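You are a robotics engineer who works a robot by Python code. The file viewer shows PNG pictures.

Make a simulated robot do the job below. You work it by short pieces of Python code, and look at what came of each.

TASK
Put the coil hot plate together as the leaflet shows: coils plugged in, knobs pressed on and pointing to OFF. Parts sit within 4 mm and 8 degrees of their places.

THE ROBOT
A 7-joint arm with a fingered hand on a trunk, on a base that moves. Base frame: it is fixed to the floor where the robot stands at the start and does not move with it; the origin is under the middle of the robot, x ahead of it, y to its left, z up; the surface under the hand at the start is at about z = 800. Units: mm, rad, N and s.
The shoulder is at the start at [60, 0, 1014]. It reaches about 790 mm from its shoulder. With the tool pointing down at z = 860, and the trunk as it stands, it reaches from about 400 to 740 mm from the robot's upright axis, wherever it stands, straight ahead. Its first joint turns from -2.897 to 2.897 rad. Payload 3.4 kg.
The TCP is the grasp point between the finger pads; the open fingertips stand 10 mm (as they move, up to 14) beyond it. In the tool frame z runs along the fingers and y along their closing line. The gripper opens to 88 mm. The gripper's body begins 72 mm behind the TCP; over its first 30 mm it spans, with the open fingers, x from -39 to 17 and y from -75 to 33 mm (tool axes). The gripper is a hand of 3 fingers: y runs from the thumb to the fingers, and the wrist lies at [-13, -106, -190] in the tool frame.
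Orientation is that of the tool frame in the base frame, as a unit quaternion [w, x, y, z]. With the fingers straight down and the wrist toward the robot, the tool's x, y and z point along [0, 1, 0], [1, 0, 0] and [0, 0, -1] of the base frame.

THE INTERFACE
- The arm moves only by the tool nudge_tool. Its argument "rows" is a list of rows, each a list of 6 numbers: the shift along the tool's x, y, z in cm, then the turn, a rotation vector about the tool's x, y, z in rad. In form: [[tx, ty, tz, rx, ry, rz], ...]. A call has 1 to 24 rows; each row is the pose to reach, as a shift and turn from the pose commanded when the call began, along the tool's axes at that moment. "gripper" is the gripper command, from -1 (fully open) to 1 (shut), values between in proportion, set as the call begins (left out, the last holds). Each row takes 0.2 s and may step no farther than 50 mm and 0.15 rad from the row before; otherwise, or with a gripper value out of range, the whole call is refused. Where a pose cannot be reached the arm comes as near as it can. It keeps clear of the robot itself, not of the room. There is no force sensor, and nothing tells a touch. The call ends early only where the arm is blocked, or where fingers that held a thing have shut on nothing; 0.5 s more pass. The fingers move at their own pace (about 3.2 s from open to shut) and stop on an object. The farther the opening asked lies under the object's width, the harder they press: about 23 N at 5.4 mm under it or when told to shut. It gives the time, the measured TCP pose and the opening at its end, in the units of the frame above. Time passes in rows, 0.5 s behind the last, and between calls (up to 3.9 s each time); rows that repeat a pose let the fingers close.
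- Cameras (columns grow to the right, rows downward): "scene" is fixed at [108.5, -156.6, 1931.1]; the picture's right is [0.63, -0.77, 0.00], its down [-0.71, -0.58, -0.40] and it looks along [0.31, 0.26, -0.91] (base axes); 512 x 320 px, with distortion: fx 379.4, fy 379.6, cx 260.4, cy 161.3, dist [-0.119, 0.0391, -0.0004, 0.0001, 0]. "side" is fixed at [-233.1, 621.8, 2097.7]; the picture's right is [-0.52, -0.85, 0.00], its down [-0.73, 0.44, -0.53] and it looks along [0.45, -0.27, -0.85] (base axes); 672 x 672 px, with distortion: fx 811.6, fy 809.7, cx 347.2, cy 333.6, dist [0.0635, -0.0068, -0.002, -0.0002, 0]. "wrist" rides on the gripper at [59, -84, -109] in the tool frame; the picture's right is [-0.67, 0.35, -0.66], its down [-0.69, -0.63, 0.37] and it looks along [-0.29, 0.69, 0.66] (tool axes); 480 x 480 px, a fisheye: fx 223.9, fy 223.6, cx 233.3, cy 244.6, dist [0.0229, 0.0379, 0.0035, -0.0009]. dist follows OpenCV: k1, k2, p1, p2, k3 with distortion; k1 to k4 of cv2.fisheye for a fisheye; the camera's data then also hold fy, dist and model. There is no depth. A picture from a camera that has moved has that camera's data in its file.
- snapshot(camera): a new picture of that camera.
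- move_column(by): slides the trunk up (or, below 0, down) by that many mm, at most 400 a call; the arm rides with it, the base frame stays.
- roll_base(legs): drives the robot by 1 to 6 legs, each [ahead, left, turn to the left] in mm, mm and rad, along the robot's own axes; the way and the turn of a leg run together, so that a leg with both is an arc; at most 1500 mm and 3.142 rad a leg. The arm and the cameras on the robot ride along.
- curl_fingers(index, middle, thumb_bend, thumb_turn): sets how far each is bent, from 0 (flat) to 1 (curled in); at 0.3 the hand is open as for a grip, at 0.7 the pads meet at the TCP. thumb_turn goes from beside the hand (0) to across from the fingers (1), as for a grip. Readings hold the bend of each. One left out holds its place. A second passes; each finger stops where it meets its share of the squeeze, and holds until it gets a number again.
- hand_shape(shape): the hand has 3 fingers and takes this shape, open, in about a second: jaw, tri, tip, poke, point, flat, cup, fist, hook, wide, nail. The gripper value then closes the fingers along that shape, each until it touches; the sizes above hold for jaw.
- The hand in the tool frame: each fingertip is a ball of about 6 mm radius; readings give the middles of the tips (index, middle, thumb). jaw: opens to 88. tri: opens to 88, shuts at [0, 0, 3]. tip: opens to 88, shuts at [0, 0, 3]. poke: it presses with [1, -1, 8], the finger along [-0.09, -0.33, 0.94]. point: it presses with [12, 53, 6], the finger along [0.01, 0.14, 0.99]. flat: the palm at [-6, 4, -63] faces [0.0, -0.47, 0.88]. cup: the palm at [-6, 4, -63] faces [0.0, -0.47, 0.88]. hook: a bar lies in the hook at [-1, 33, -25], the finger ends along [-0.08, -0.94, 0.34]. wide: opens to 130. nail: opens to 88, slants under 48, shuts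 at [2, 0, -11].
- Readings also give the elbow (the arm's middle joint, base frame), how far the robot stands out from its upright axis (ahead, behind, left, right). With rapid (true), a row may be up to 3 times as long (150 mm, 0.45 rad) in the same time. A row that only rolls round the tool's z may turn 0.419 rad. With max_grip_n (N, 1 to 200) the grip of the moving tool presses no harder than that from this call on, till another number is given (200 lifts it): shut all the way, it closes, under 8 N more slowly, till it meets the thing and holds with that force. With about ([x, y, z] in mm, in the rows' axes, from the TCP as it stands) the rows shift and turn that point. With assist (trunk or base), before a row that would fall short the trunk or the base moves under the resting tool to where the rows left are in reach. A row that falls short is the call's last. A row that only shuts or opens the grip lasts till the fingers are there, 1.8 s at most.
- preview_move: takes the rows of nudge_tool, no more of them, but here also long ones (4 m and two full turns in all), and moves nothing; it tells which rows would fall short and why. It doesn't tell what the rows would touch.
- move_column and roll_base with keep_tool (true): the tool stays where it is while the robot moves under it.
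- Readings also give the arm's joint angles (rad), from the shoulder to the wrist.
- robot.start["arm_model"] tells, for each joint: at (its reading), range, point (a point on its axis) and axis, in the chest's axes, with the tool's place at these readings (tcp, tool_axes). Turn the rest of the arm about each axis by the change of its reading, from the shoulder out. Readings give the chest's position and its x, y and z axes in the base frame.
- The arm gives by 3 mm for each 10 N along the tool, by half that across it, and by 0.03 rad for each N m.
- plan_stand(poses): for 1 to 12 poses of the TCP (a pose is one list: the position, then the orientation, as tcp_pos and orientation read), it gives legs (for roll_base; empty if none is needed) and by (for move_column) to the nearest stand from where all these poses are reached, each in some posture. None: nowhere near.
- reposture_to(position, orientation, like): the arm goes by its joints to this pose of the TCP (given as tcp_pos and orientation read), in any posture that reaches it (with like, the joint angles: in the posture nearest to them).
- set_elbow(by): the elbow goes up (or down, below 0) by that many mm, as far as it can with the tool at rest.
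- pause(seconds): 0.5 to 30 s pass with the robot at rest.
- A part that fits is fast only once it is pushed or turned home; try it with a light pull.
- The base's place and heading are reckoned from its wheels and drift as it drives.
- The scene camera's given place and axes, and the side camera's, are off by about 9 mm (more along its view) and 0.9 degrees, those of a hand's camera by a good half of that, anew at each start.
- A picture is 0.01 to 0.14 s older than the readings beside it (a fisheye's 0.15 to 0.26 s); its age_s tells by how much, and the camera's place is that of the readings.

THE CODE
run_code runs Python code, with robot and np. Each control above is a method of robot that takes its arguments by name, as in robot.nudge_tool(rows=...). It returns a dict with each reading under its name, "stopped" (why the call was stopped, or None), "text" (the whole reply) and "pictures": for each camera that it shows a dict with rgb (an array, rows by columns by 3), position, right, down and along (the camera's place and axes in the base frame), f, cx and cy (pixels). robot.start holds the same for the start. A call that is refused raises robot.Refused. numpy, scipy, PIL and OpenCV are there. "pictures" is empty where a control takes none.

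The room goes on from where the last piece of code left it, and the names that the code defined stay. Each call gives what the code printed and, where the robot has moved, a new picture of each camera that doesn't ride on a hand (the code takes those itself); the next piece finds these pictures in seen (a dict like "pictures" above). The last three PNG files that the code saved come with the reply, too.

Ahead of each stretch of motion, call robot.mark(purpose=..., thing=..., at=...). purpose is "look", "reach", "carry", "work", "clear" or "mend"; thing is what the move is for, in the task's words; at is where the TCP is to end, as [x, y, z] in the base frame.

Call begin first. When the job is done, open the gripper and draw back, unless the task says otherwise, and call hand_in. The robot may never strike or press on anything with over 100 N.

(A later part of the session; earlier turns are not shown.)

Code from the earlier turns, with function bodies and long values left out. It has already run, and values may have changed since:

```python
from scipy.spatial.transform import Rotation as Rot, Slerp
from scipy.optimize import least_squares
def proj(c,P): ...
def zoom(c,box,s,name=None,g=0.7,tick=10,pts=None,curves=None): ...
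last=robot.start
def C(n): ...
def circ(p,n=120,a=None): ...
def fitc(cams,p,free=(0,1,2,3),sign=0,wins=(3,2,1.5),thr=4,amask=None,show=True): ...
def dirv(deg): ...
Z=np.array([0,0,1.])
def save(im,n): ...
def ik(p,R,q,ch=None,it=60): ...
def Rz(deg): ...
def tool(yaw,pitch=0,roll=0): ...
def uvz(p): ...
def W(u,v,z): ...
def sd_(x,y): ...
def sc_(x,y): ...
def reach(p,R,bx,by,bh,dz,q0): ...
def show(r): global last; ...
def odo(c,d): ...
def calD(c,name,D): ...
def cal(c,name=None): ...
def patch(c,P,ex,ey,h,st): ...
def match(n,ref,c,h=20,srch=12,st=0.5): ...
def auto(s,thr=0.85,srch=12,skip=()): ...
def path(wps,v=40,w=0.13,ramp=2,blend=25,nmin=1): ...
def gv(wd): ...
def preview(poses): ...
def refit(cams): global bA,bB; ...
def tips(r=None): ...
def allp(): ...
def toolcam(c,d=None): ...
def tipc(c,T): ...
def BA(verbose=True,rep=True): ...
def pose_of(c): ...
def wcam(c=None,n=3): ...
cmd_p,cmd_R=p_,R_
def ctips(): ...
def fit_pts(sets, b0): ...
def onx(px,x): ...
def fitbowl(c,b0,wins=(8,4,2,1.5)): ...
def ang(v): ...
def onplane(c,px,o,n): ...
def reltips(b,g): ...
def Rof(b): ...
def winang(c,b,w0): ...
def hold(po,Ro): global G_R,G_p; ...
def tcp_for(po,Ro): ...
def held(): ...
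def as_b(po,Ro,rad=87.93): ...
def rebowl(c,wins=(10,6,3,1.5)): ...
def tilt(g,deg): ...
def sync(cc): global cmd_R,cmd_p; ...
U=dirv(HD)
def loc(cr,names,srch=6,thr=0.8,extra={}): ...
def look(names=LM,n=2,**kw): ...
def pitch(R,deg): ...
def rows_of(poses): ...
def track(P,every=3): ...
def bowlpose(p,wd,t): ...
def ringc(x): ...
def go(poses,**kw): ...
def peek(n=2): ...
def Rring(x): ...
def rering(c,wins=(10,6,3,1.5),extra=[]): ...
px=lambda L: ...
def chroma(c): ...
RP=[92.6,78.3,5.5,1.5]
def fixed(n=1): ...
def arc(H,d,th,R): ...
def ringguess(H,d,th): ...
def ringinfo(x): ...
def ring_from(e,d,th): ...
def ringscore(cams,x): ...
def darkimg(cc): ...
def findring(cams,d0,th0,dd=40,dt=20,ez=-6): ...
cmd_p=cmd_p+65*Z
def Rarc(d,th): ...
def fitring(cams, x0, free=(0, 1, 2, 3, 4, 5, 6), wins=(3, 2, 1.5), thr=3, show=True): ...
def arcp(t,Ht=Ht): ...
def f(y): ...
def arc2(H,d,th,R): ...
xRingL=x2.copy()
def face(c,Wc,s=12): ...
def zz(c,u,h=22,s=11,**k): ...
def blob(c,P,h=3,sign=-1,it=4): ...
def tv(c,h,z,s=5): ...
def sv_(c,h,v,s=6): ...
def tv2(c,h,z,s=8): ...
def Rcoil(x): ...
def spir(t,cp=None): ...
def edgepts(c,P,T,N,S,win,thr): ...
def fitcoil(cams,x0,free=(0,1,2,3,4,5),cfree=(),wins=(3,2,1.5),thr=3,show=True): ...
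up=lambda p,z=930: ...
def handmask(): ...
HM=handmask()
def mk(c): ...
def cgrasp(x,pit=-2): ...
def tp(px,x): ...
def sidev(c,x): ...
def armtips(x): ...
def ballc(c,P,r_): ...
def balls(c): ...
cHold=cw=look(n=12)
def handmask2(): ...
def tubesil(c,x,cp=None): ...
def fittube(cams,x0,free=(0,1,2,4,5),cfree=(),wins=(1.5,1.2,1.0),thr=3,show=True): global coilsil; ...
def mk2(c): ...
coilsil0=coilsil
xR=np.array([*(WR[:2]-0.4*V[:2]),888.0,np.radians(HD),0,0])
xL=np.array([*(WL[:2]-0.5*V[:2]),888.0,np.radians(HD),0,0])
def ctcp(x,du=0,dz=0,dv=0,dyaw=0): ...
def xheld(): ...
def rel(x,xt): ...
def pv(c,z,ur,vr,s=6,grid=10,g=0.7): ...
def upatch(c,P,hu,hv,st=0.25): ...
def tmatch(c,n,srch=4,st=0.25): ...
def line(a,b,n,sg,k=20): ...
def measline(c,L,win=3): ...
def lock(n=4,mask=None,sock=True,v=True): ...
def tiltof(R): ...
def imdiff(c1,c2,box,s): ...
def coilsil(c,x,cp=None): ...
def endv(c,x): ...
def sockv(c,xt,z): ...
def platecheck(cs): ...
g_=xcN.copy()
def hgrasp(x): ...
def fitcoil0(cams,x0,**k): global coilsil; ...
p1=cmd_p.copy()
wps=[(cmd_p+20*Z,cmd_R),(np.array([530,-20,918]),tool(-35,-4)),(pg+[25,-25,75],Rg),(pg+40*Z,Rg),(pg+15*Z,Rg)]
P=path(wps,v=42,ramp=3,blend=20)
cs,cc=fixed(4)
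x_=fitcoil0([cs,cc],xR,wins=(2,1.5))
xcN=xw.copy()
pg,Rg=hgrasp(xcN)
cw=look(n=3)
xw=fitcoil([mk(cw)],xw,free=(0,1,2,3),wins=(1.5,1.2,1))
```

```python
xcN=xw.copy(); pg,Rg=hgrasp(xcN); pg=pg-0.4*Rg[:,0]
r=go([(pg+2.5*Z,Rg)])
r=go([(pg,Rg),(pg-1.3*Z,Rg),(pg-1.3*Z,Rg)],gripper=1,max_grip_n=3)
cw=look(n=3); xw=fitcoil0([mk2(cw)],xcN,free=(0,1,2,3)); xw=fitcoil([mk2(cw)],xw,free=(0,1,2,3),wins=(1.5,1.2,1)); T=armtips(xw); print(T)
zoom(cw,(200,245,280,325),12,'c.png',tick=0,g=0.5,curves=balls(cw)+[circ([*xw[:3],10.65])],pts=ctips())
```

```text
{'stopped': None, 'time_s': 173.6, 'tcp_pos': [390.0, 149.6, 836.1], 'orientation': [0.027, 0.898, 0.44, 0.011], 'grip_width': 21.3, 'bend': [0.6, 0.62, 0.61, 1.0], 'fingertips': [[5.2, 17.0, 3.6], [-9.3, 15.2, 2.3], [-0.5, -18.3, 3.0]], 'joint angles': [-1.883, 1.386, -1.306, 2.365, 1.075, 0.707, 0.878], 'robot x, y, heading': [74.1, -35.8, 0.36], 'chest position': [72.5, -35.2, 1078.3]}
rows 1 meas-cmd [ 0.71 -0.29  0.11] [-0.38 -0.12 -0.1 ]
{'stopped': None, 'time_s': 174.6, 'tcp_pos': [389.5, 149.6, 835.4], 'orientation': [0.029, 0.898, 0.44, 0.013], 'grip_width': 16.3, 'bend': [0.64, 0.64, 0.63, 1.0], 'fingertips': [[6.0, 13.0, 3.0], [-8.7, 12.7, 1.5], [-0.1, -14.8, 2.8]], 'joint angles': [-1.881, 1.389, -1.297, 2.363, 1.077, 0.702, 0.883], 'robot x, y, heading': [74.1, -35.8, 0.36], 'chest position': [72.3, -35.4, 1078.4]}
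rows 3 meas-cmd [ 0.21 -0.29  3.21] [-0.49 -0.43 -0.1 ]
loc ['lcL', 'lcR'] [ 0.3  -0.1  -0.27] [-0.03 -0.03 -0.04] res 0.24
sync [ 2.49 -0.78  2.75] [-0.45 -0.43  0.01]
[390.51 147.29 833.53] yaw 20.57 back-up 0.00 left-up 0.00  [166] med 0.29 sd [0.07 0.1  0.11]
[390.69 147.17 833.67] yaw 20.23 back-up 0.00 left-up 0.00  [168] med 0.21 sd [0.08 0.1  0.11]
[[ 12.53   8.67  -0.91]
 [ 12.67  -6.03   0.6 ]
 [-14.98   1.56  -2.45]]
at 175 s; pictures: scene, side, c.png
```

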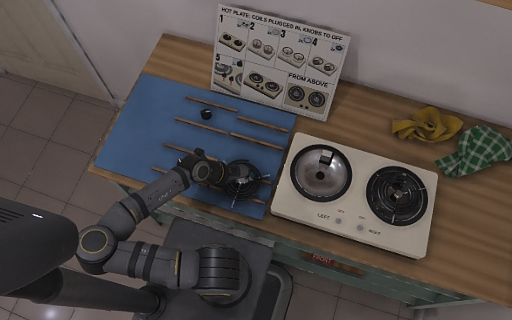

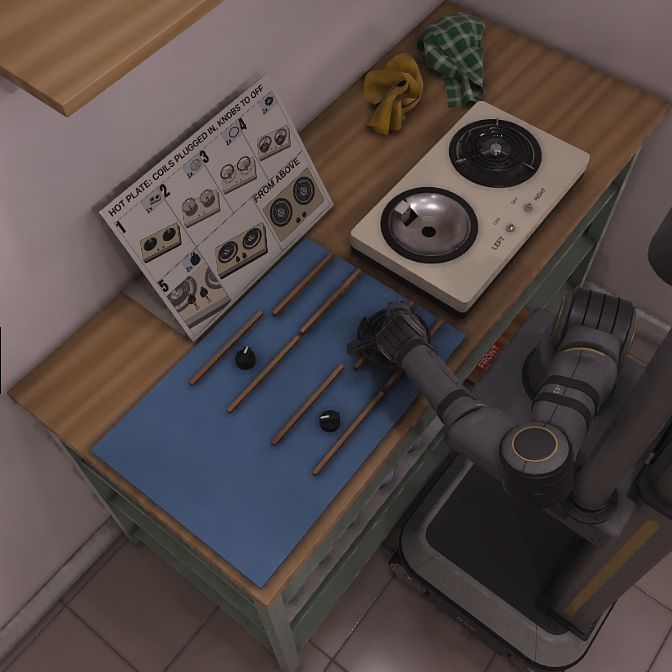

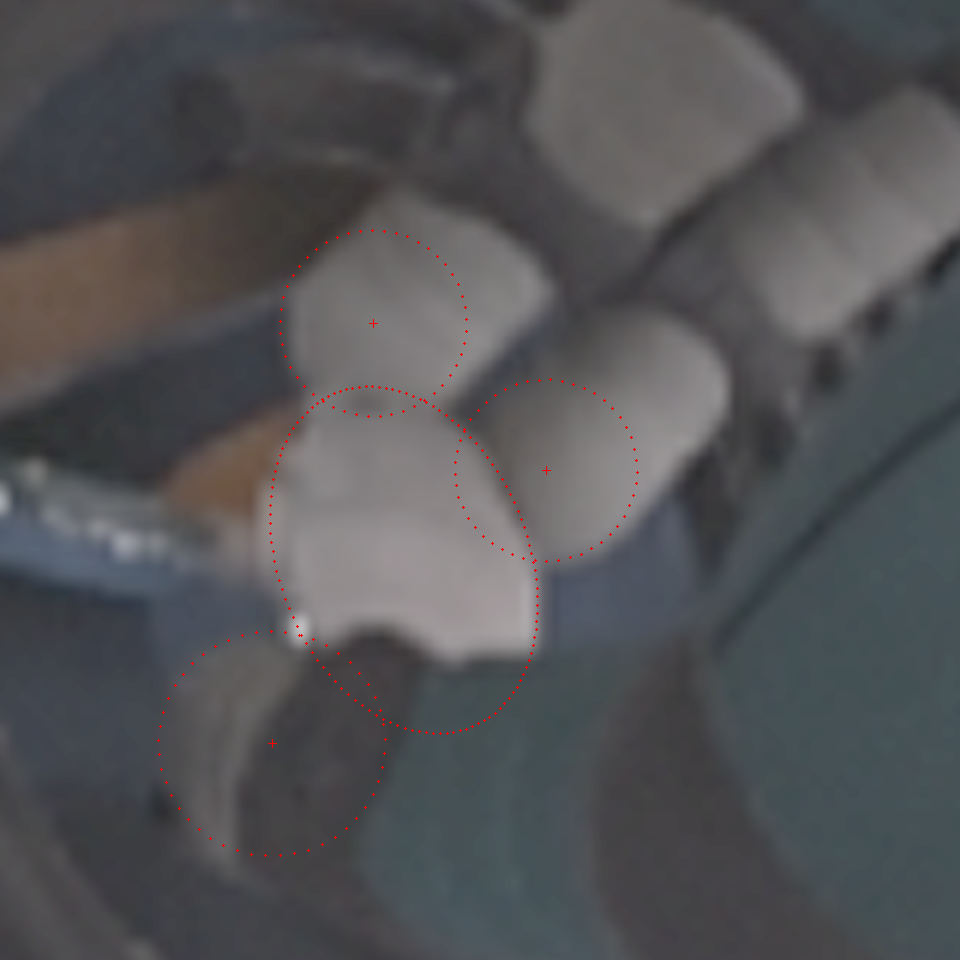

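```python
pn=cmd_p-1.3*cmd_R[:,0]-1.2*Z
r=go([(pn,cmd_R),(pn,cmd_R)])
cw=look(n=3); xw=fitcoil0([mk2(cw)],xw,free=(0,1,2,3)); xw=fitcoil([mk2(cw)],xw,free=(0,1,2,3),wins=(1.5,1.2,1)); T=armtips(xw); print(T, 'hub in tool',cmd_R.T@(xw[:3]-cmd_p),'first',G_p)
if (cmd_R.T@(xw[:3]-cmd_p))[2]<G_p[2]+0.6:
    r=go([(cmd_p,cmd_R)],gripper=1,max_grip_n=20)
    robot.mark(purpose='carry',thing='coil',at=[float(v) for v in xL[:3]])
    r=go([(cmd_p+k*Z,cmd_R) for k in (3,8,15,22,26,27)])
    cHold2=cw=look(n=8); g_=xw.copy(); g_[2]+=22; xw=fitcoil0([mk2(cw)],g_,wins=(8,6,4,3,2,1.5)); xw=fitcoil([mk2(cw)],xw,wins=(1.5,1.2,1)); print(armtips(xw),cmd_R.T@(xw[:3]-cmd_p))
zoom(cw,(80,180,330,420),4,'c.png',tick=0,g=0.5,curves=[coilsil(cw,xw)[0]])
```

```text
{'stopped': None, 'time_s': 175.1, 'tcp_pos': [390.6, 147.4, 834.6], 'orientation': [0.03, 0.898, 0.439, 0.014], 'grip_width': 16.2, 'bend': [0.64, 0.65, 0.63, 1.0], 'fingertips': [[6.0, 13.0, 3.0], [-8.7, 12.7, 1.5], [-0.1, -15.7, 3.6]], 'joint angles': [-1.883, 1.389, -1.295, 2.367, 1.079, 0.696, 0.883], 'robot x, y, heading': [74.0, -35.8, 0.36], 'chest position': [72.3, -35.2, 1078.4]}
rows 2 meas-cmd [-0.39 -0.69  0.86] [-0.08 -0.16 -0.21]
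loc ['lcL', 'lcR'] [-0.21 -0.27 -0.44] [-0.07  0.02  0.02] res 0.11
sync [-1.17  1.23  1.29] [-0.1  -0.13 -0.04]
[388.2  147.75 833.96] yaw 20.03 back-up 0.00 left-up 0.00  [147] med 0.20 sd [0.07 0.08 0.11]
[388.21 147.81 833.85] yaw 20.12 back-up 0.00 left-up 0.00  [177] med 0.21 sd [0.07 0.09 0.11]
[[ 13.2    8.67  -0.96]
 [ 13.36  -6.03   0.54]
 [-15.15   1.49  -3.44]] hub in tool [-2.17 -0.43  1.17] first [-2.26  1.44  1.65]
{'stopped': None, 'time_s': 175.9, 'tcp_pos': [390.3, 147.4, 834.5], 'orientation': [0.03, 0.898, 0.439, 0.014], 'grip_width': 14.9, 'bend': [0.66, 0.65, 0.63, 1.0], 'fingertips': [[5.7, 10.9, 3.3], [-8.7, 12.7, 1.5], [0.7, -14.4, 1.6]], 'joint angles': [-1.887, 1.389, -1.295, 2.368, 1.079, 0.696, 0.883], 'robot x, y, heading': [74.1, -35.8, 0.36], 'chest position': [72.3, -35.1, 1078.3]}
rows 1 meas-cmd [ 0.48 -1.91 -0.54] [ 0.02 -0.03 -0.18]
{'stopped': None, 'time_s': 177.5, 'tcp_pos': [389.7, 147.7, 856.4], 'orientation': [0.024, 0.898, 0.439, 0.011], 'grip_width': 13.7, 'bend': [0.64, 0.64, 0.63, 1.0], 'fingertips': [[5.9, 12.3, 3.5], [-9.2, 13.1, 3.3], [-0.5, -13.0, 1.8]], 'joint angles': [-1.906, 1.353, -1.375, 2.389, 1.026, 0.738, 0.86], 'robot x, y, heading': [74.1, -35.8, 0.36], 'chest position': [72.4, -34.7, 1078.4]}
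rows 6 meas-cmd [-0.12 -1.61 -5.64] [ 0.48  0.58 -0.18]
loc ['lcL', 'lcR'] [-0.47  0.5   0.33] [0.08 0.03 0.06] res 0.15
sync [-1.36 -1.45 -5.42] [ 0.53  0.84 -0.1 ]
[387.45 145.52 855.08] yaw 20.41 back-up 2.14 left-up 5.37  [180] med 0.20 sd [0.07 0.1  0.11]
[387.41 145.63 855.14] yaw 20.17 back-up 1.98 left-up 5.00  [291] med 0.22 sd [0.06 0.1  0.1 ]
[[ 11.69   8.6   -1.4 ]
 [ 12.96  -6.39   0.08]
 [-13.42   1.32  -1.84]] [-2.4   0.48  1.51]
at 177 s; pictures: scene, side, c.png
```

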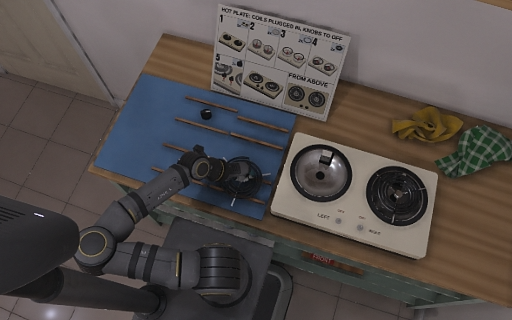

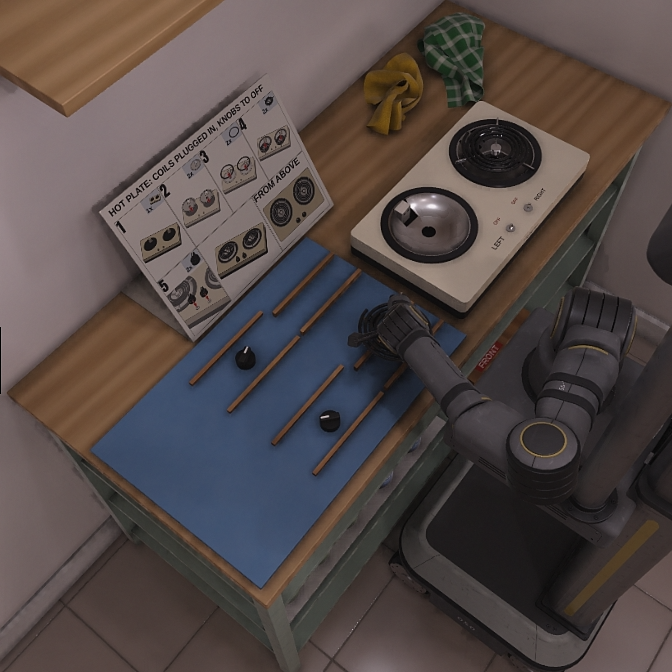

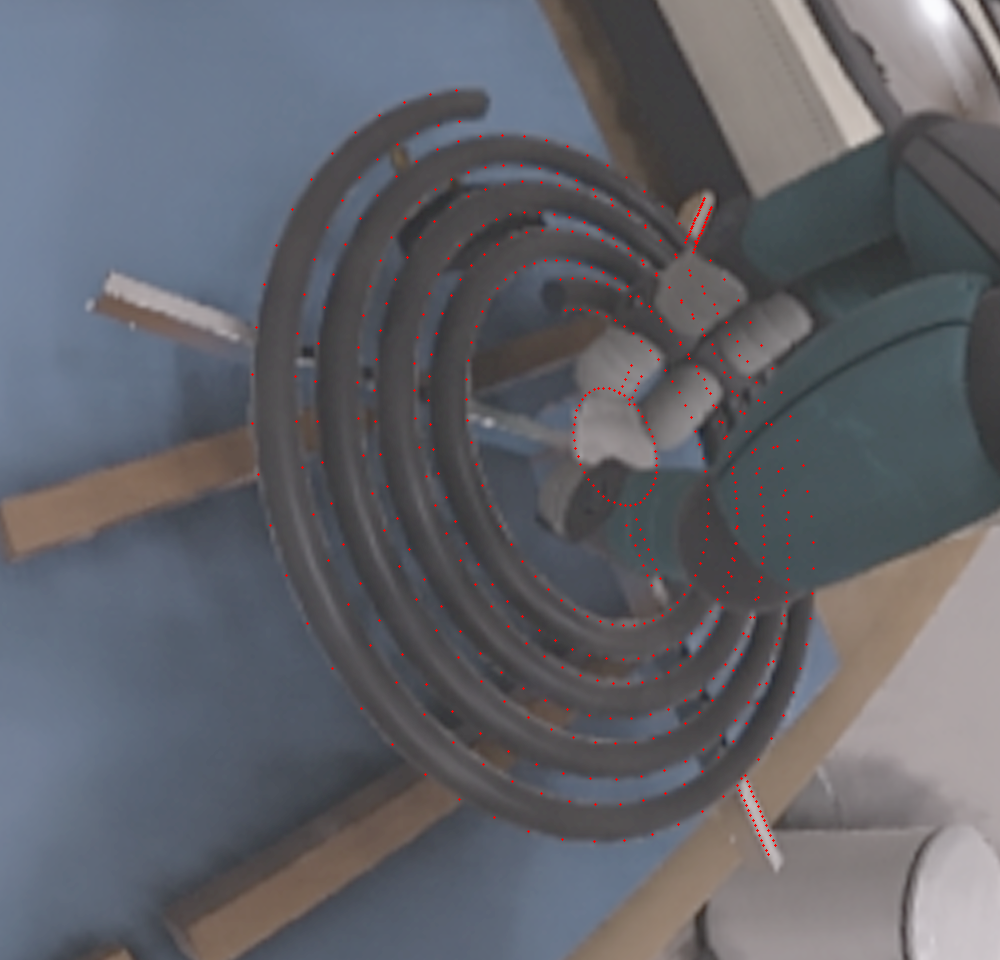

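```python
hold(xw[:3],Rcoil(xw)); G0=(G_p.copy(),G_R.copy())
show(robot.pause(seconds=0.5))
cHold2=cw=look(n=8); xw=fitcoil0([mk2(cw)],xheld(),wins=(4,3,2,1.5)); xw=fitcoil([mk2(cw)],xw,wins=(1.5,1.2,1)); hold(xw[:3],Rcoil(xw))
dang=np.degrees(Rot.from_matrix(G0[1].T@G_R).magnitude()); print(G_p-G0[0],dang)
if dang<0.7:
    Rl=ctcp(xL)[1]
    wps=[(cmd_p+[0,0,40],Rl),(cmd_p+[18,-25,66],Rl),ctcp(xL,-26,32,22),ctcp(xL,-19,7)]
    P=path(wps,v=26,ramp=3,blend=16); print(len(P)); track(P)
    r=go(P)
    cw=lock(8)
    xw=fitcoil([cw],xheld(),wins=(2,1.5,1.2,1)); rel(xw,xL); rel(xheld(),xL); print(armtips(xw))
    save(imdiff(cHold2,cw,(90,180,310,410),4.5),'a.png')
zoom(cw,(0,0,480,480),2,'c.png',tick=0,g=0.6)
```

```text
{'stopped': None, 'time_s': 178.0, 'tcp_pos': [389.6, 147.7, 856.4], 'orientation': [0.024, 0.898, 0.439, 0.011], 'grip_width': 13.6, 'bend': [0.65, 0.64, 0.63, 1.0], 'fingertips': [[5.9, 12.3, 3.5], [-9.2, 13.1, 3.3], [-0.5, -13.0, 1.8]], 'joint angles': [-1.906, 1.353, -1.375, 2.389, 1.026, 0.738, 0.86], 'robot x, y, heading': [74.1, -35.8, 0.36], 'chest position': [72.4, -34.7, 1078.4]}
loc ['lcL', 'lcR'] [-0.08 -0.08 -0.19] [-0.03  0.    0.  ] res 0.11
sync [0.44 0.11 0.85] [-0.04 -0.12  0.04]
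[387.88 145.62 855.97] yaw 20.42 back-up 2.24 left-up 5.25  [180] med 0.22 sd [0.07 0.1  0.12]
[387.84 145.75 856.01] yaw 20.28 back-up 2.14 left-up 4.92  [296] med 0.21 sd [0.05 0.09 0.1 ]
[ 0.   -0.02 -0.02] 0.08771285356852238
15
1 [-1.92  1.36 -1.41  2.38  0.99  0.77  0.87] 0.0
4 [-1.91  1.35 -1.57  2.37  0.84  0.86  0.8 ] 0.0
7 [-1.69  1.23 -1.59  2.4   0.87  0.68  0.55] 0.0
10 [-1.38  1.07 -1.53  2.36  0.92  0.47  0.3 ] 0.0
13 [-1.06  0.93 -1.37  2.28  0.98  0.29  0.1 ] 0.0
15 [-1.    0.91 -1.32  2.26  0.99  0.25  0.07] 0.0
{'stopped': None, 'time_s': 181.4, 'tcp_pos': [529.7, -38.0, 896.5], 'orientation': [0.067, 0.893, 0.446, -0.012], 'grip_width': 11.0, 'bend': [0.68, 0.67, 0.63, 1.0], 'fingertips': [[3.9, 8.9, 3.5], [-8.6, 11.9, 2.0], [2.5, -14.0, 2.7]], 'joint angles': [-0.991, 0.897, -1.306, 2.267, 0.995, 0.227, 0.058], 'robot x, y, heading': [74.0, -35.7, 0.36], 'chest position': [72.6, -33.9, 1079.5]}
rows 15 meas-cmd [-1.24 -0.    0.26] [-0.25 -0.2   0.44]
sync [-0.8  -0.1   0.01] [-0.07 -0.02  0.29]
lock ['tLEFT'] 87 [ 2.28  0.45 -2.32] [-0.05  0.01 -0.08] med 0.32
sync [-1.56  0.13  2.8 ] [ 0.03 -0.09 -0.01]
[528.28 -40.46 896.85] yaw 17.02 back-up -2.96 left-up -1.38  [127] med 0.39 sd [0.08 0.24 0.23]
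hub uvz [-20.55   0.46   8.85] pin tip from hole [-8.76 -4.14  5.42] yaw -3.58
hub uvz [-21.19   0.85   9.81] pin tip from hole [-8.16  1.16  9.91] yaw 0.28
[[  7.33   6.64  -0.23]
 [ 11.34  -5.48   1.9 ]
 [-15.26   2.96  -2.06]]
at 181 s; pictures: scene, side, a.png, c.png
```

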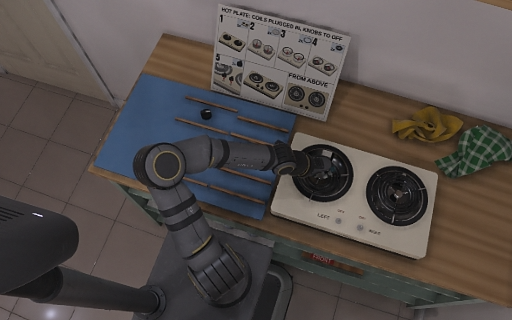

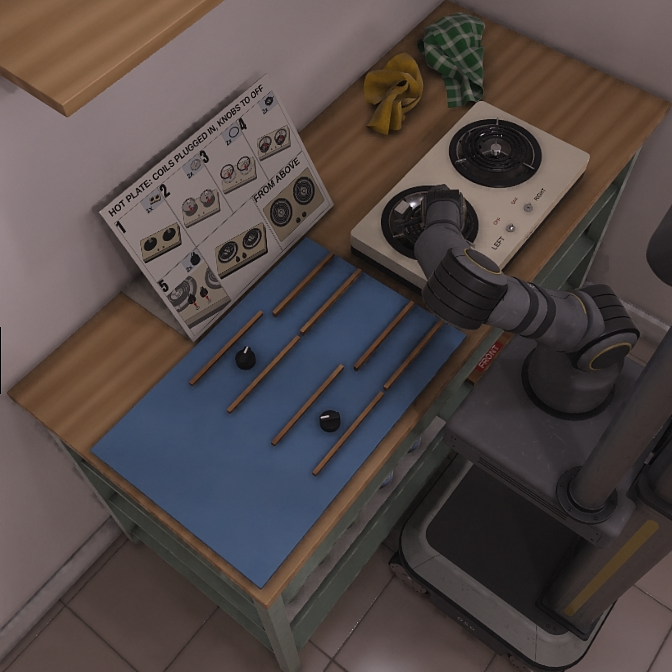

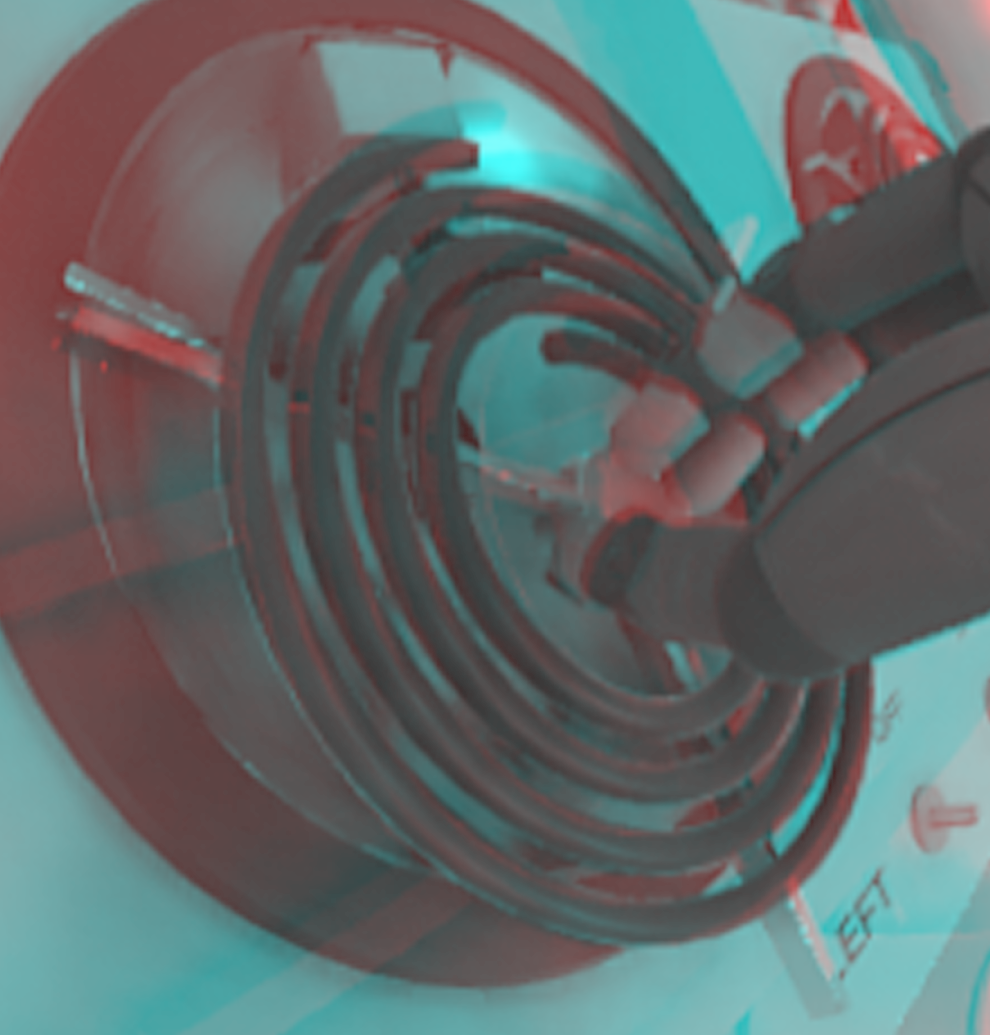

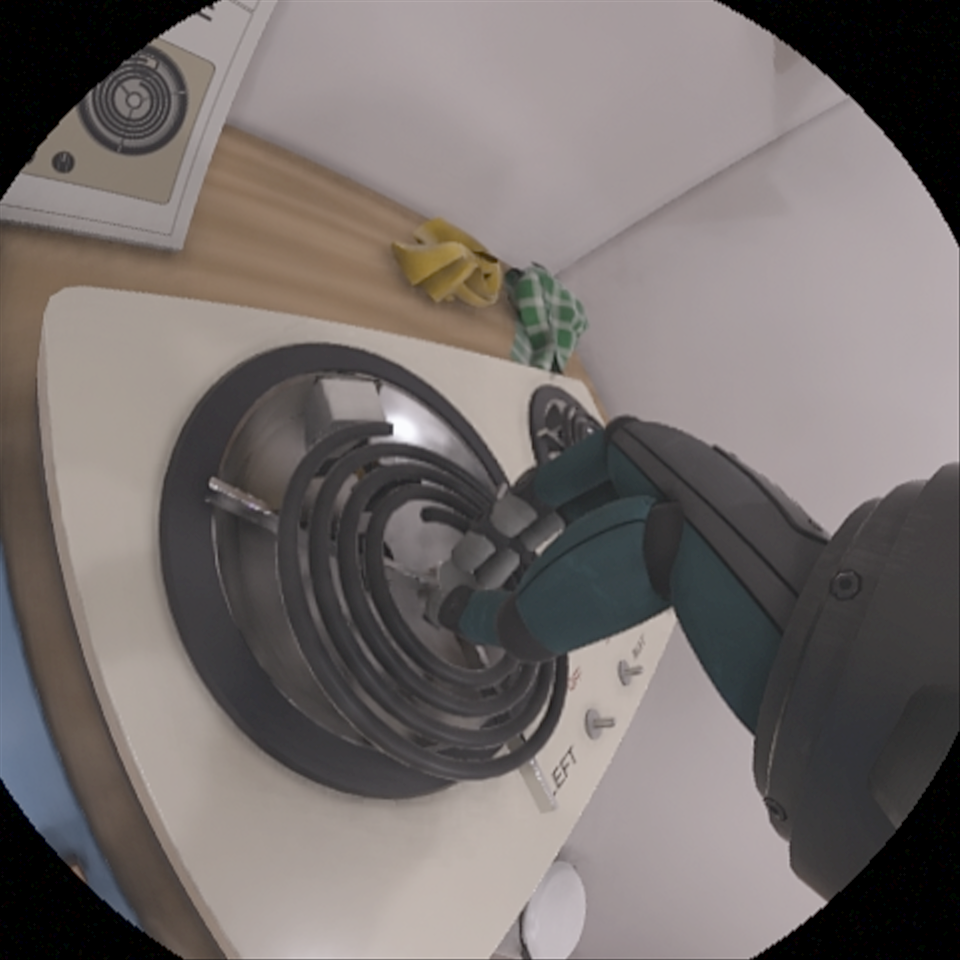

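```python
cs,cc=fixed(6)
zoom(cw,(90,160,310,420),4.4,'c.png',tick=10,g=0.5)
zoom(cs,(365,165,495,285),8,'a.png',tick=0,g=0.5)
zoom(cc,(280,135,365,215),11,'b.png',tick=0,g=0.5)
fitring([cs,cc,cw],xRingL,free=(0,1,2,7,8),wins=(3,2,1.5))
```

```text
[549.79 -35.14 876.06  92.6   78.3    5.5    1.5 ] [-0.07 -0.24] 973 med 0.27 bias -0.06 sd [0.11 0.06 0.14]
at 181 s; pictures: c.png, a.png, b.png
```

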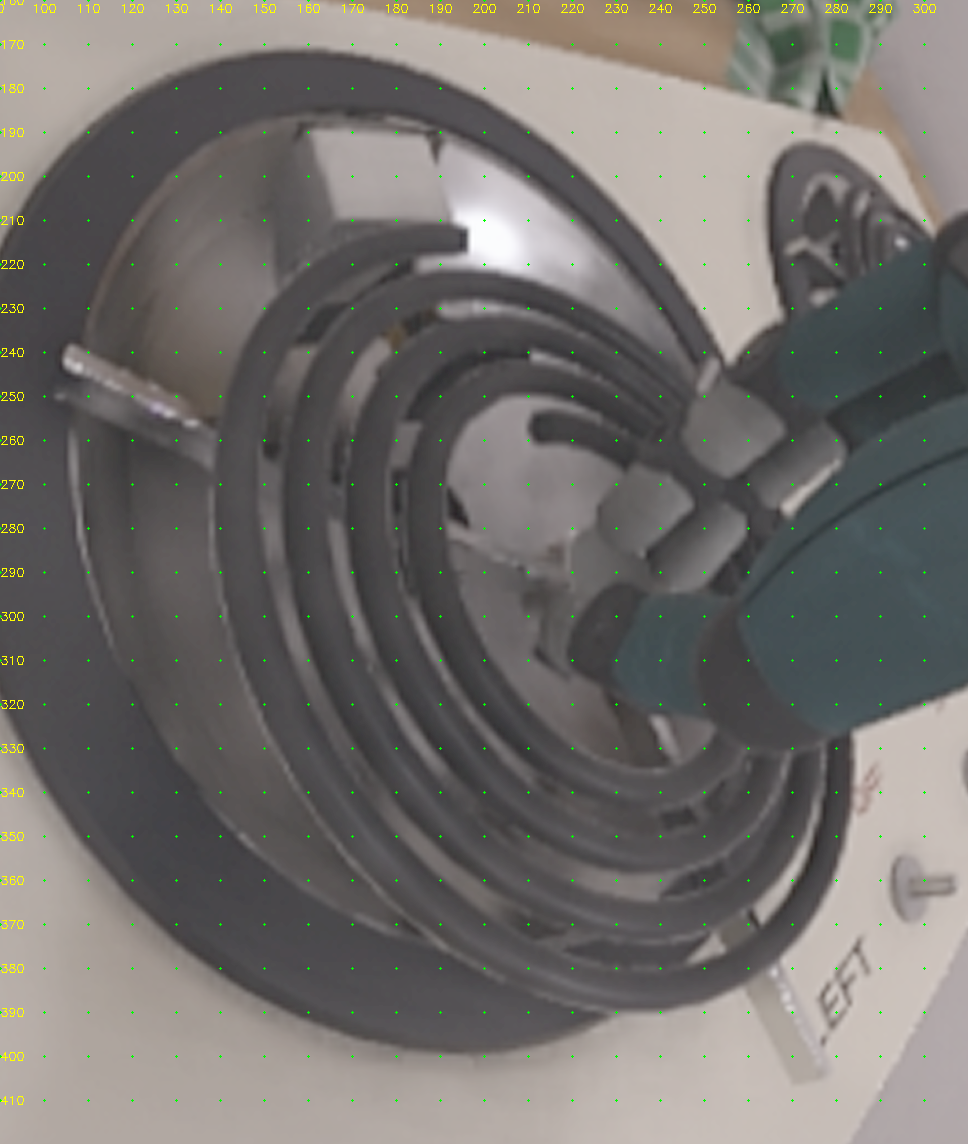

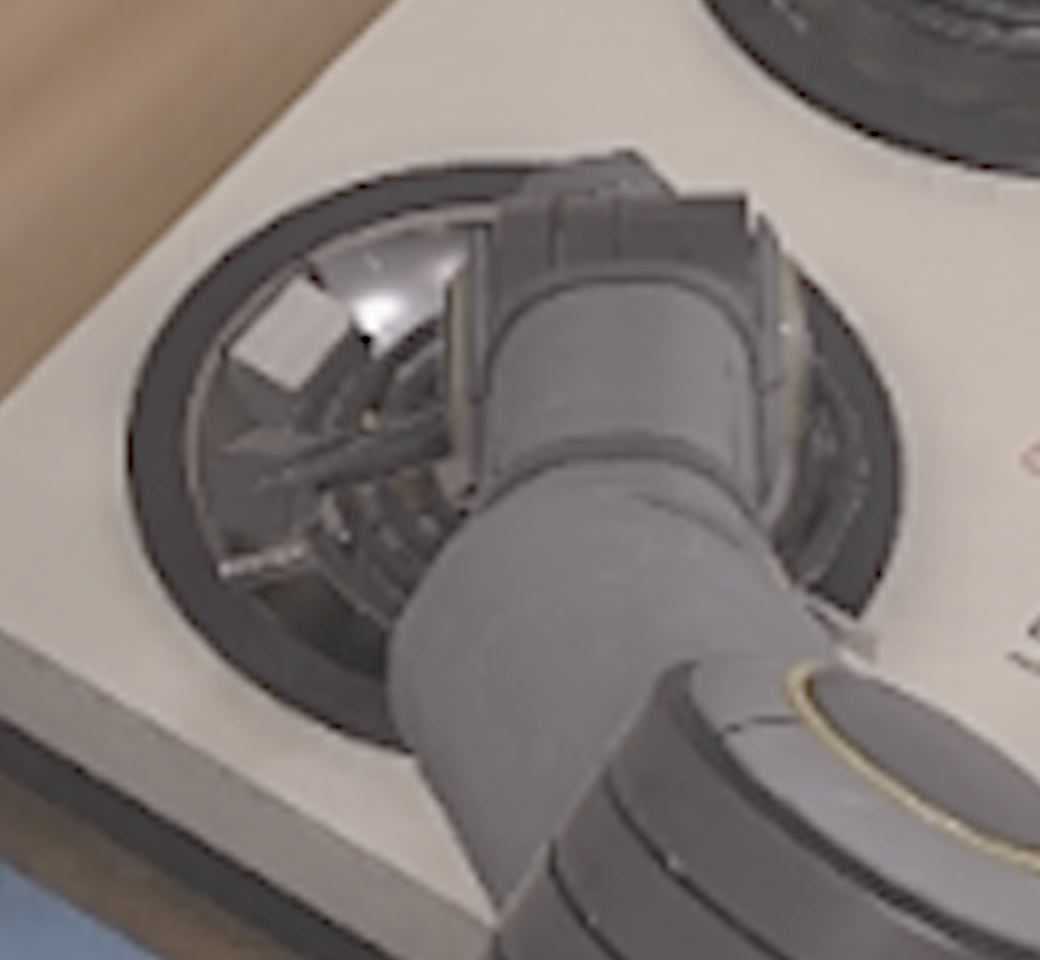

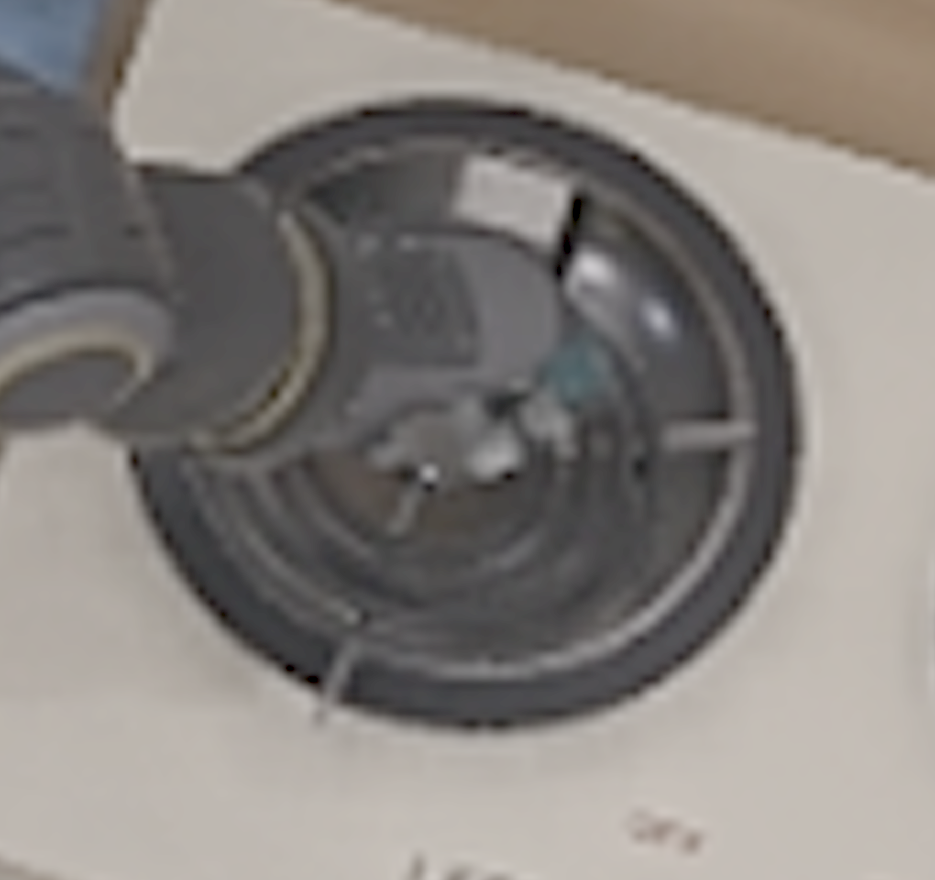

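```python
MP=np.array([[44.5,77.1,-3.7],[68,0,-.8],[29,0,-.8],[-89,0,-3.7],[44.5,-77.1,-3.7]])
def pnp(c,uv,x0,M=MP):
    s=least_squares(lambda x:(proj(c,x[:3]+M@Rcoil(x).T)-uv).ravel(),x0,x_scale='jac'); print(s.fun.round(1)); return s.x
g_=pnp(cw,np.array([(105,240.5),(196,214.5),(212,257),(277,403),(252.5,242.5)]),xheld()); rel(g_,xL)
xw=fitcoil([cw],g_,wins=(2,1.5,1.2,1)); rel(xw,xL); print(armtips(xw))
def feet(x,xt):
    Ro=Rcoil(x)
    for nm,q in dict(BL=[44.5,77.1,-11.8],BR=[44.5,-77.1,-11.8],F=[-65,0,-11.8],block=[54,0,-24.5],end=[71,0,-3.8]).items():
        w=uvz(x[:3]+Ro@q-[xt[0],xt[1],0]); print(nm,w,'r %.1f'%np.hypot(*w[:2]))
feet(xw,xL)
print(uvz(np.array([549.79,-35.14,876])-xL[:3]))
fitring([cs,cc],xRingL,free=(0,1,2,7,8),wins=(3,2,1.5)); fitring([cw],xRingL,free=(0,1,2),wins=(5,3,2,1.5)); platecheck(cs)
zoom(cw,(90,160,310,420),4.4,'c.png',tick=0,g=0.5,curves=[coilsil(cw,xw)[0]]+balls(cw))
```

```text
[ 1.  -0.1 -2.  -0.2  0.4  0.2 -0.2  0.6  0.6 -0.6]
hub uvz [-20.58   2.23   6.2 ] pin tip from hole [-11.04  -3.98  -2.75] yaw -6.20
[527.59 -39.45 894.61] yaw 13.85 back-up -8.15 left-up 1.67  [302] med 0.29 sd [0.06 0.13 0.12]
hub uvz [-20.84   1.65   6.61] pin tip from hole [-11.52  -5.16  -2.73] yaw -6.75
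[[  7.93   6.54   3.11]
 [ 12.38  -5.45   5.05]
 [-14.15   1.84  -1.08]]
BL [ 30.51  73.62 878.85] r 79.7
BR [ 12.07 -79.41 874.35] r 80.3
F [-86.37   9.63 892.18] r 86.9
block [ 28.88  -3.4  862.68] r 29.1
end [ 48.45  -6.29 880.75] r 48.9
[  1.46  -2.12 -12.  ]
[550.59 -35.78 875.31  92.6   78.3    5.5    1.5 ] [ 0.52 -0.01] 705 med 0.19 bias -0.12 sd [0.2  0.12 0.33]
[548.64 -34.99 876.86  92.6   78.3    5.5    1.5 ] [-0.18 -0.1 ] 327 med 0.28 bias 0.00 sd [0.07 0.05 0.09]
plate [] 610.8 611.0 610.8
at 181 s; pictures: c.png
```

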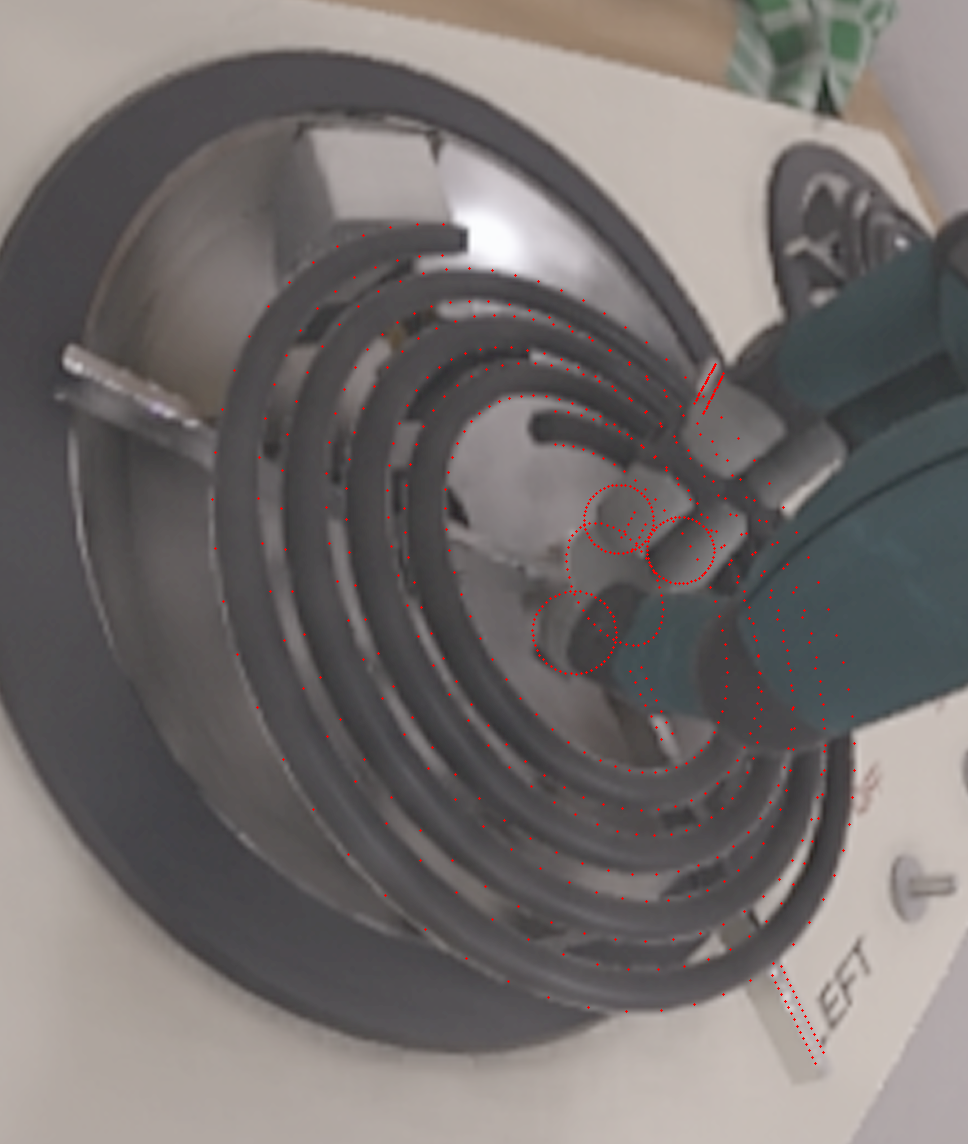

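```python
xTip=xw.copy()
p1=cmd_p-6.5*Z+1.5*dirv(134)
robot.mark(purpose='mend',thing='coil',at=[float(v) for v in p1])
try:
    r=go([(cmd_p+(p1-cmd_p)*k,cmd_R) for k in (0.35,0.7,0.95,1)])
except RuntimeError as e: print(str(e)[-200:])
cw=lock(6); cs,cc=fixed(3)
g_=xTip.copy(); g_[:3]+=-7*Z+1.5*dirv(134); g_[4:]=0
xw=fitcoil([cw],g_,wins=(3,2,1.5,1.2,1)); rel(xw,xL); print(armtips(xw)); feet(xw,xL)
fitring([cs,cc,cw],[549.8,-35.1,876,*RP,0,0],free=(0,1,2,7,8),wins=(3,2,1.5))
zoom(cw,(90,160,310,420),4.4,'c.png',tick=0,g=0.5,curves=[coilsil(cw,xw)[0]]+balls(cw))
zoom(cc,(280,135,365,215),11,'b.png',tick=0,g=0.5)
```

```text
{'stopped': 'stopped in row 4: the held thing left the tool; the commanded pose is now the measured one', 'time_s': 183.3, 'tcp_pos': [532.3, -39.8, 892.7], 'orientation': [0.069, 0.894, 0.443, -0.009], 'grip_width': 0.0, 'bend': [0.71, 0.71, 0.73, 1.0], 'fingertips': [[4.6, 2.6, 3.6], [-10.4, 3.7, 3.0], [-2.5, 3.9, -0.8]], 'joint angles': [-0.983, 0.902, -1.288, 2.264, 1.002, 0.211, 0.066], 'robot x, y, heading': [74.0, -35.8, 0.36], 'chest position': [72.0, -34.8, 1079.4]}
rows 4 meas-cmd [ 4.77 -2.92  0.15] [-0.26 -0.53 -0.17]
.0, -34.8, 1079.4]
chest axes: [[0.9361, 0.3516, 0.0002], [-0.3516, 0.9361, -0.0007], [-0.0005, 0.0006, 1.0]]
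stopped in row 4: the held thing left the tool; the commanded pose is now the measured one
sync [ 4.69 -2.3  -0.17] [-0.2  -0.27 -0.15]
lock ['tLEFT', 'tOFFL', 'tOFFR', 'tRIGHT'] 81 [ 1.03  0.23 -1.36] [-0.06  0.06 -0.01] med 0.41
sync [-0.73  0.38  1.35] [ 0.05 -0.04  0.06]
[527.16 -36.47 886.23] yaw 15.16 back-up 0.03 left-up 1.17  [286] med 0.22 sd [0.07 0.12 0.12]
hub uvz [-20.19   4.6   -1.77] pin tip from hole [-7.44 -1.38 -1.73] yaw -5.44
[[ 7.05  6.12  3.92]
 [ 9.96 -8.5   6.01]
 [ 8.62 -0.39  9.07]]
BL [ 31.45  77.35 876.03] r 83.5
BR [ 16.84 -76.12 872.89] r 78.0
F [-84.86  10.99 874.41] r 85.6
block [ 33.63  -0.03 861.76] r 33.6
end [ 50.5   -2.06 882.47] r 50.5
[548.75 -33.69 876.76  92.6   78.3    5.5    1.5 ] [-0.25  0.08] 1009 med 0.31 bias -0.05 sd [0.08 0.05 0.11]
at 183 s; pictures: scene, side, c.png, b.png
```

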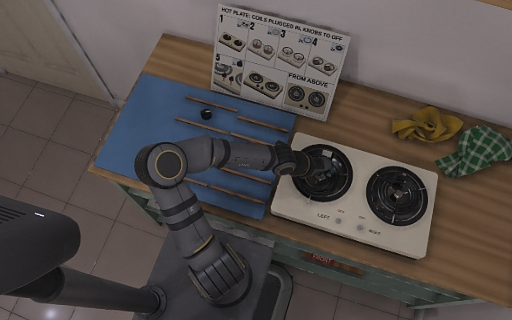

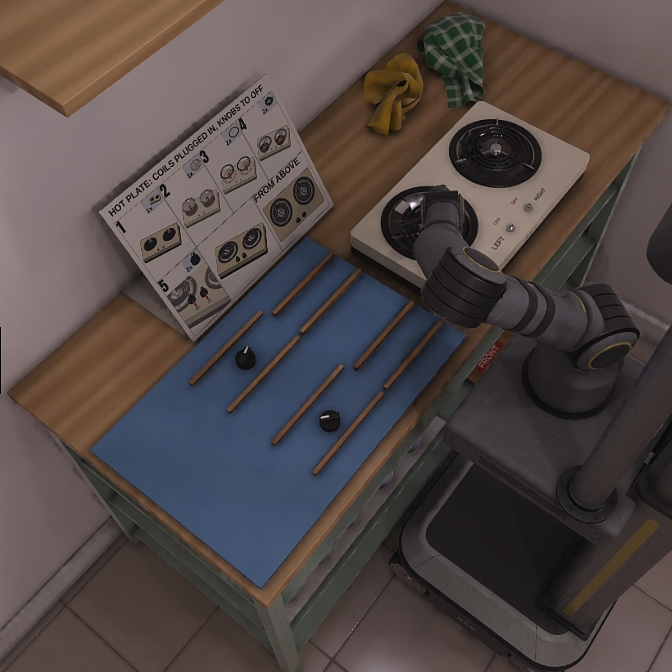

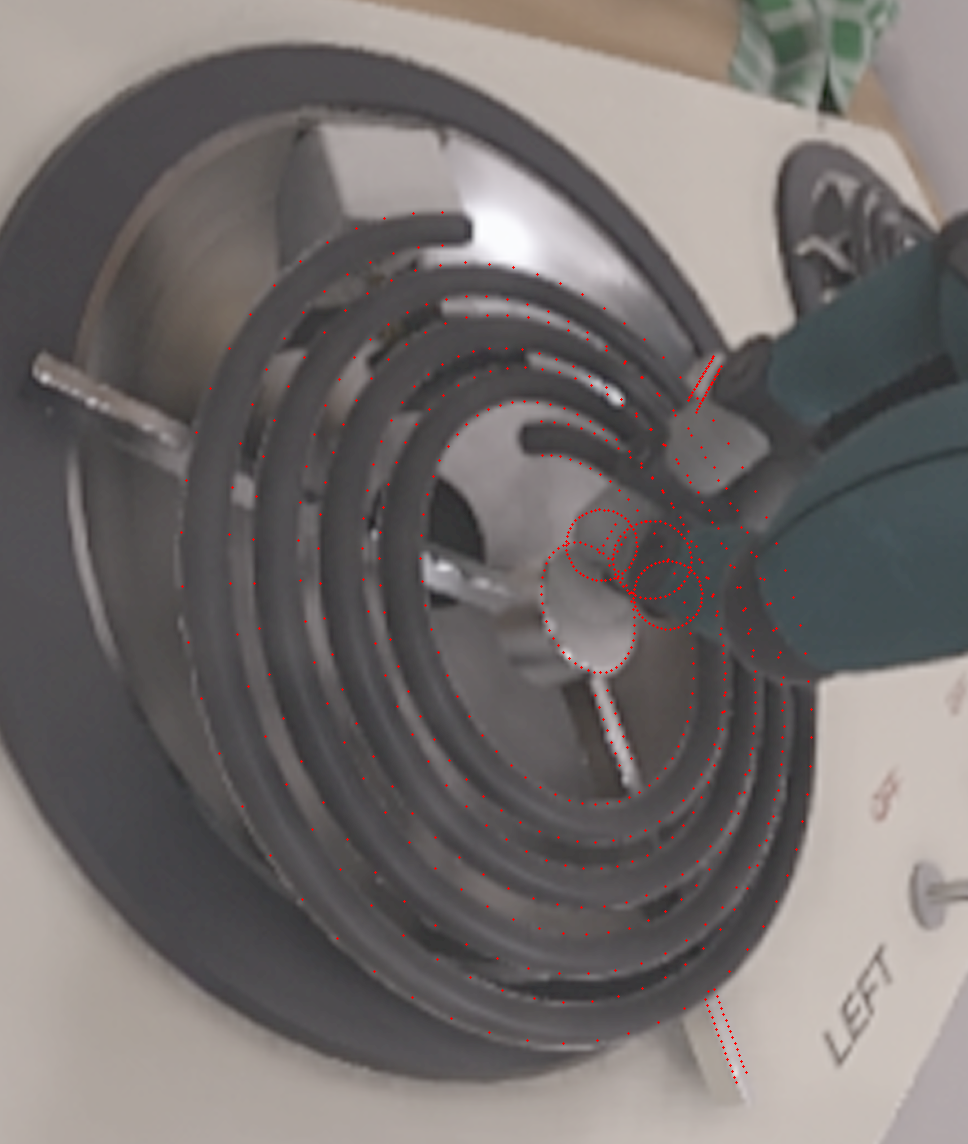

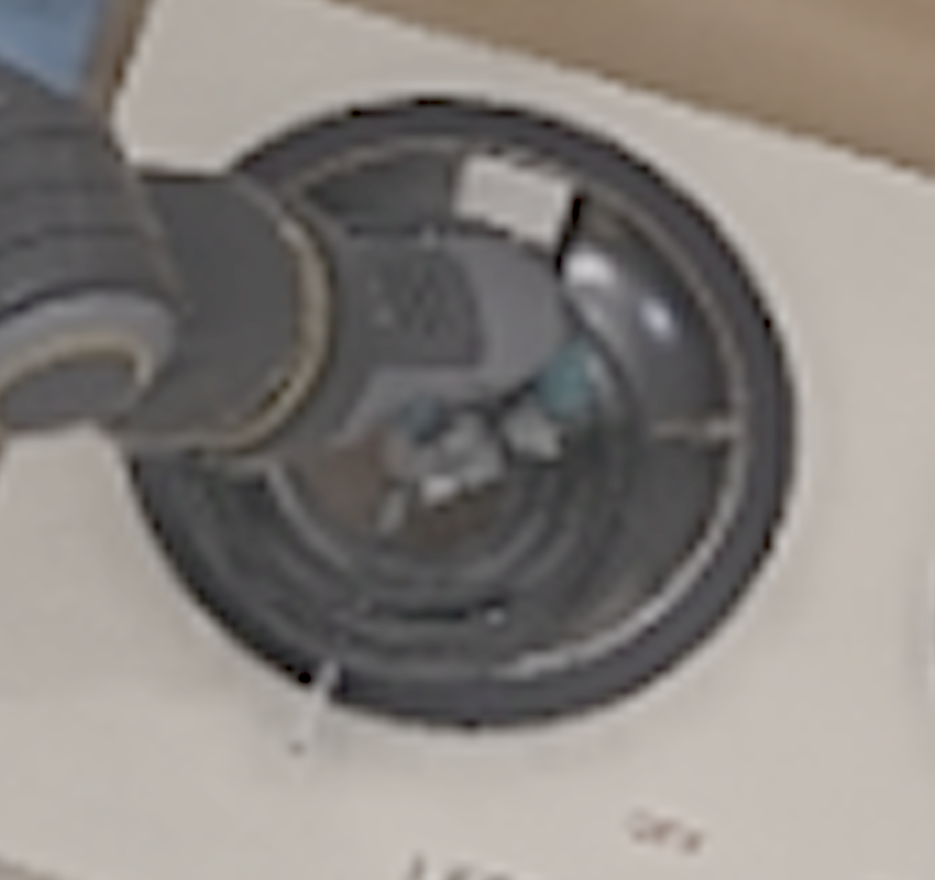

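```python
xcN=xw.copy()
def hgrasp(x,pit=-2):
    R=tool(np.degrees(x[3])-58,pit); return x[:3]-R@[-0.3,-0.7,0]-0.3*Z,R
pg,Rg=hgrasp(xcN); print(pg-cmd_p)
robot.mark(purpose='mend',thing='coil',at=[float(v) for v in pg])
r=go(path([(pg+11*Z,Rg),(pg+8*Z,Rg)],v=3,ramp=1,blend=2,nmin=5),gripper=gv(24))
cw=lock(4,mask=HM); xw=fitcoil([cw],xcN,wins=(2,1.5,1.2,1)); rel(xw,xL); print(armtips(xw)); feet(xw,xL); print(hgrasp(xw)[0]-cmd_p)
zoom(cw,(170,210,310,350),7,'c.png',tick=0,g=0.5,curves=balls(cw)+[circ([*xw[:3],10.65])])
```

```text
[-3.62  2.08 -7.77]
{'stopped': None, 'time_s': 184.9, 'tcp_pos': [528.1, -37.8, 892.4], 'orientation': [0.016, 0.917, 0.399, 0.006], 'grip_width': 20.8, 'bend': [0.7, 0.64, 0.61, 1.0], 'fingertips': [[4.6, 7.5, 0.8], [-9.4, 13.9, 1.5], [1.4, -11.5, -0.1]], 'joint angles': [-0.956, 0.892, -1.312, 2.25, 1.018, 0.312, 0.131], 'robot x, y, heading': [74.1, -35.8, 0.36], 'chest position': [71.6, -34.5, 1079.6]}
rows 5 meas-cmd [ 0.22 -1.08 -1.56] [-0.04  0.1  -0.13]
sync [ 0.64 -1.07 -1.48] [ 0.05  0.14 -0.08]
lock ['tLEFT'] 86 [ 1.7  -0.1  -1.26] [-0.09 -0.03 -0.09] med 0.23
sync [-0.47 -0.38  2.06] [-0.02 -0.13 -0.01]
[526.78 -36.39 886.27] yaw 15.10 back-up -0.04 left-up 1.33  [243] med 0.21 sd [0.08 0.13 0.16]
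hub uvz [-20.51   4.8   -1.73] pin tip from hole [-7.79 -1.19 -1.77] yaw -5.50
[[ 9.35  4.57  7.88]
 [16.26 -9.2   7.69]
 [-9.55  0.72  7.78]]
BL [ 31.19  77.53 876.24] r 83.6
BR [ 16.41 -75.92 872.65] r 77.7
F [-85.2   11.31 874.51] r 85.9
block [ 33.28   0.19 861.74] r 33.3
end [ 50.16  -1.92 882.43] r 50.2
[-0.55  1.52 -8.55]
at 185 s; pictures: scene, side, c.png
```

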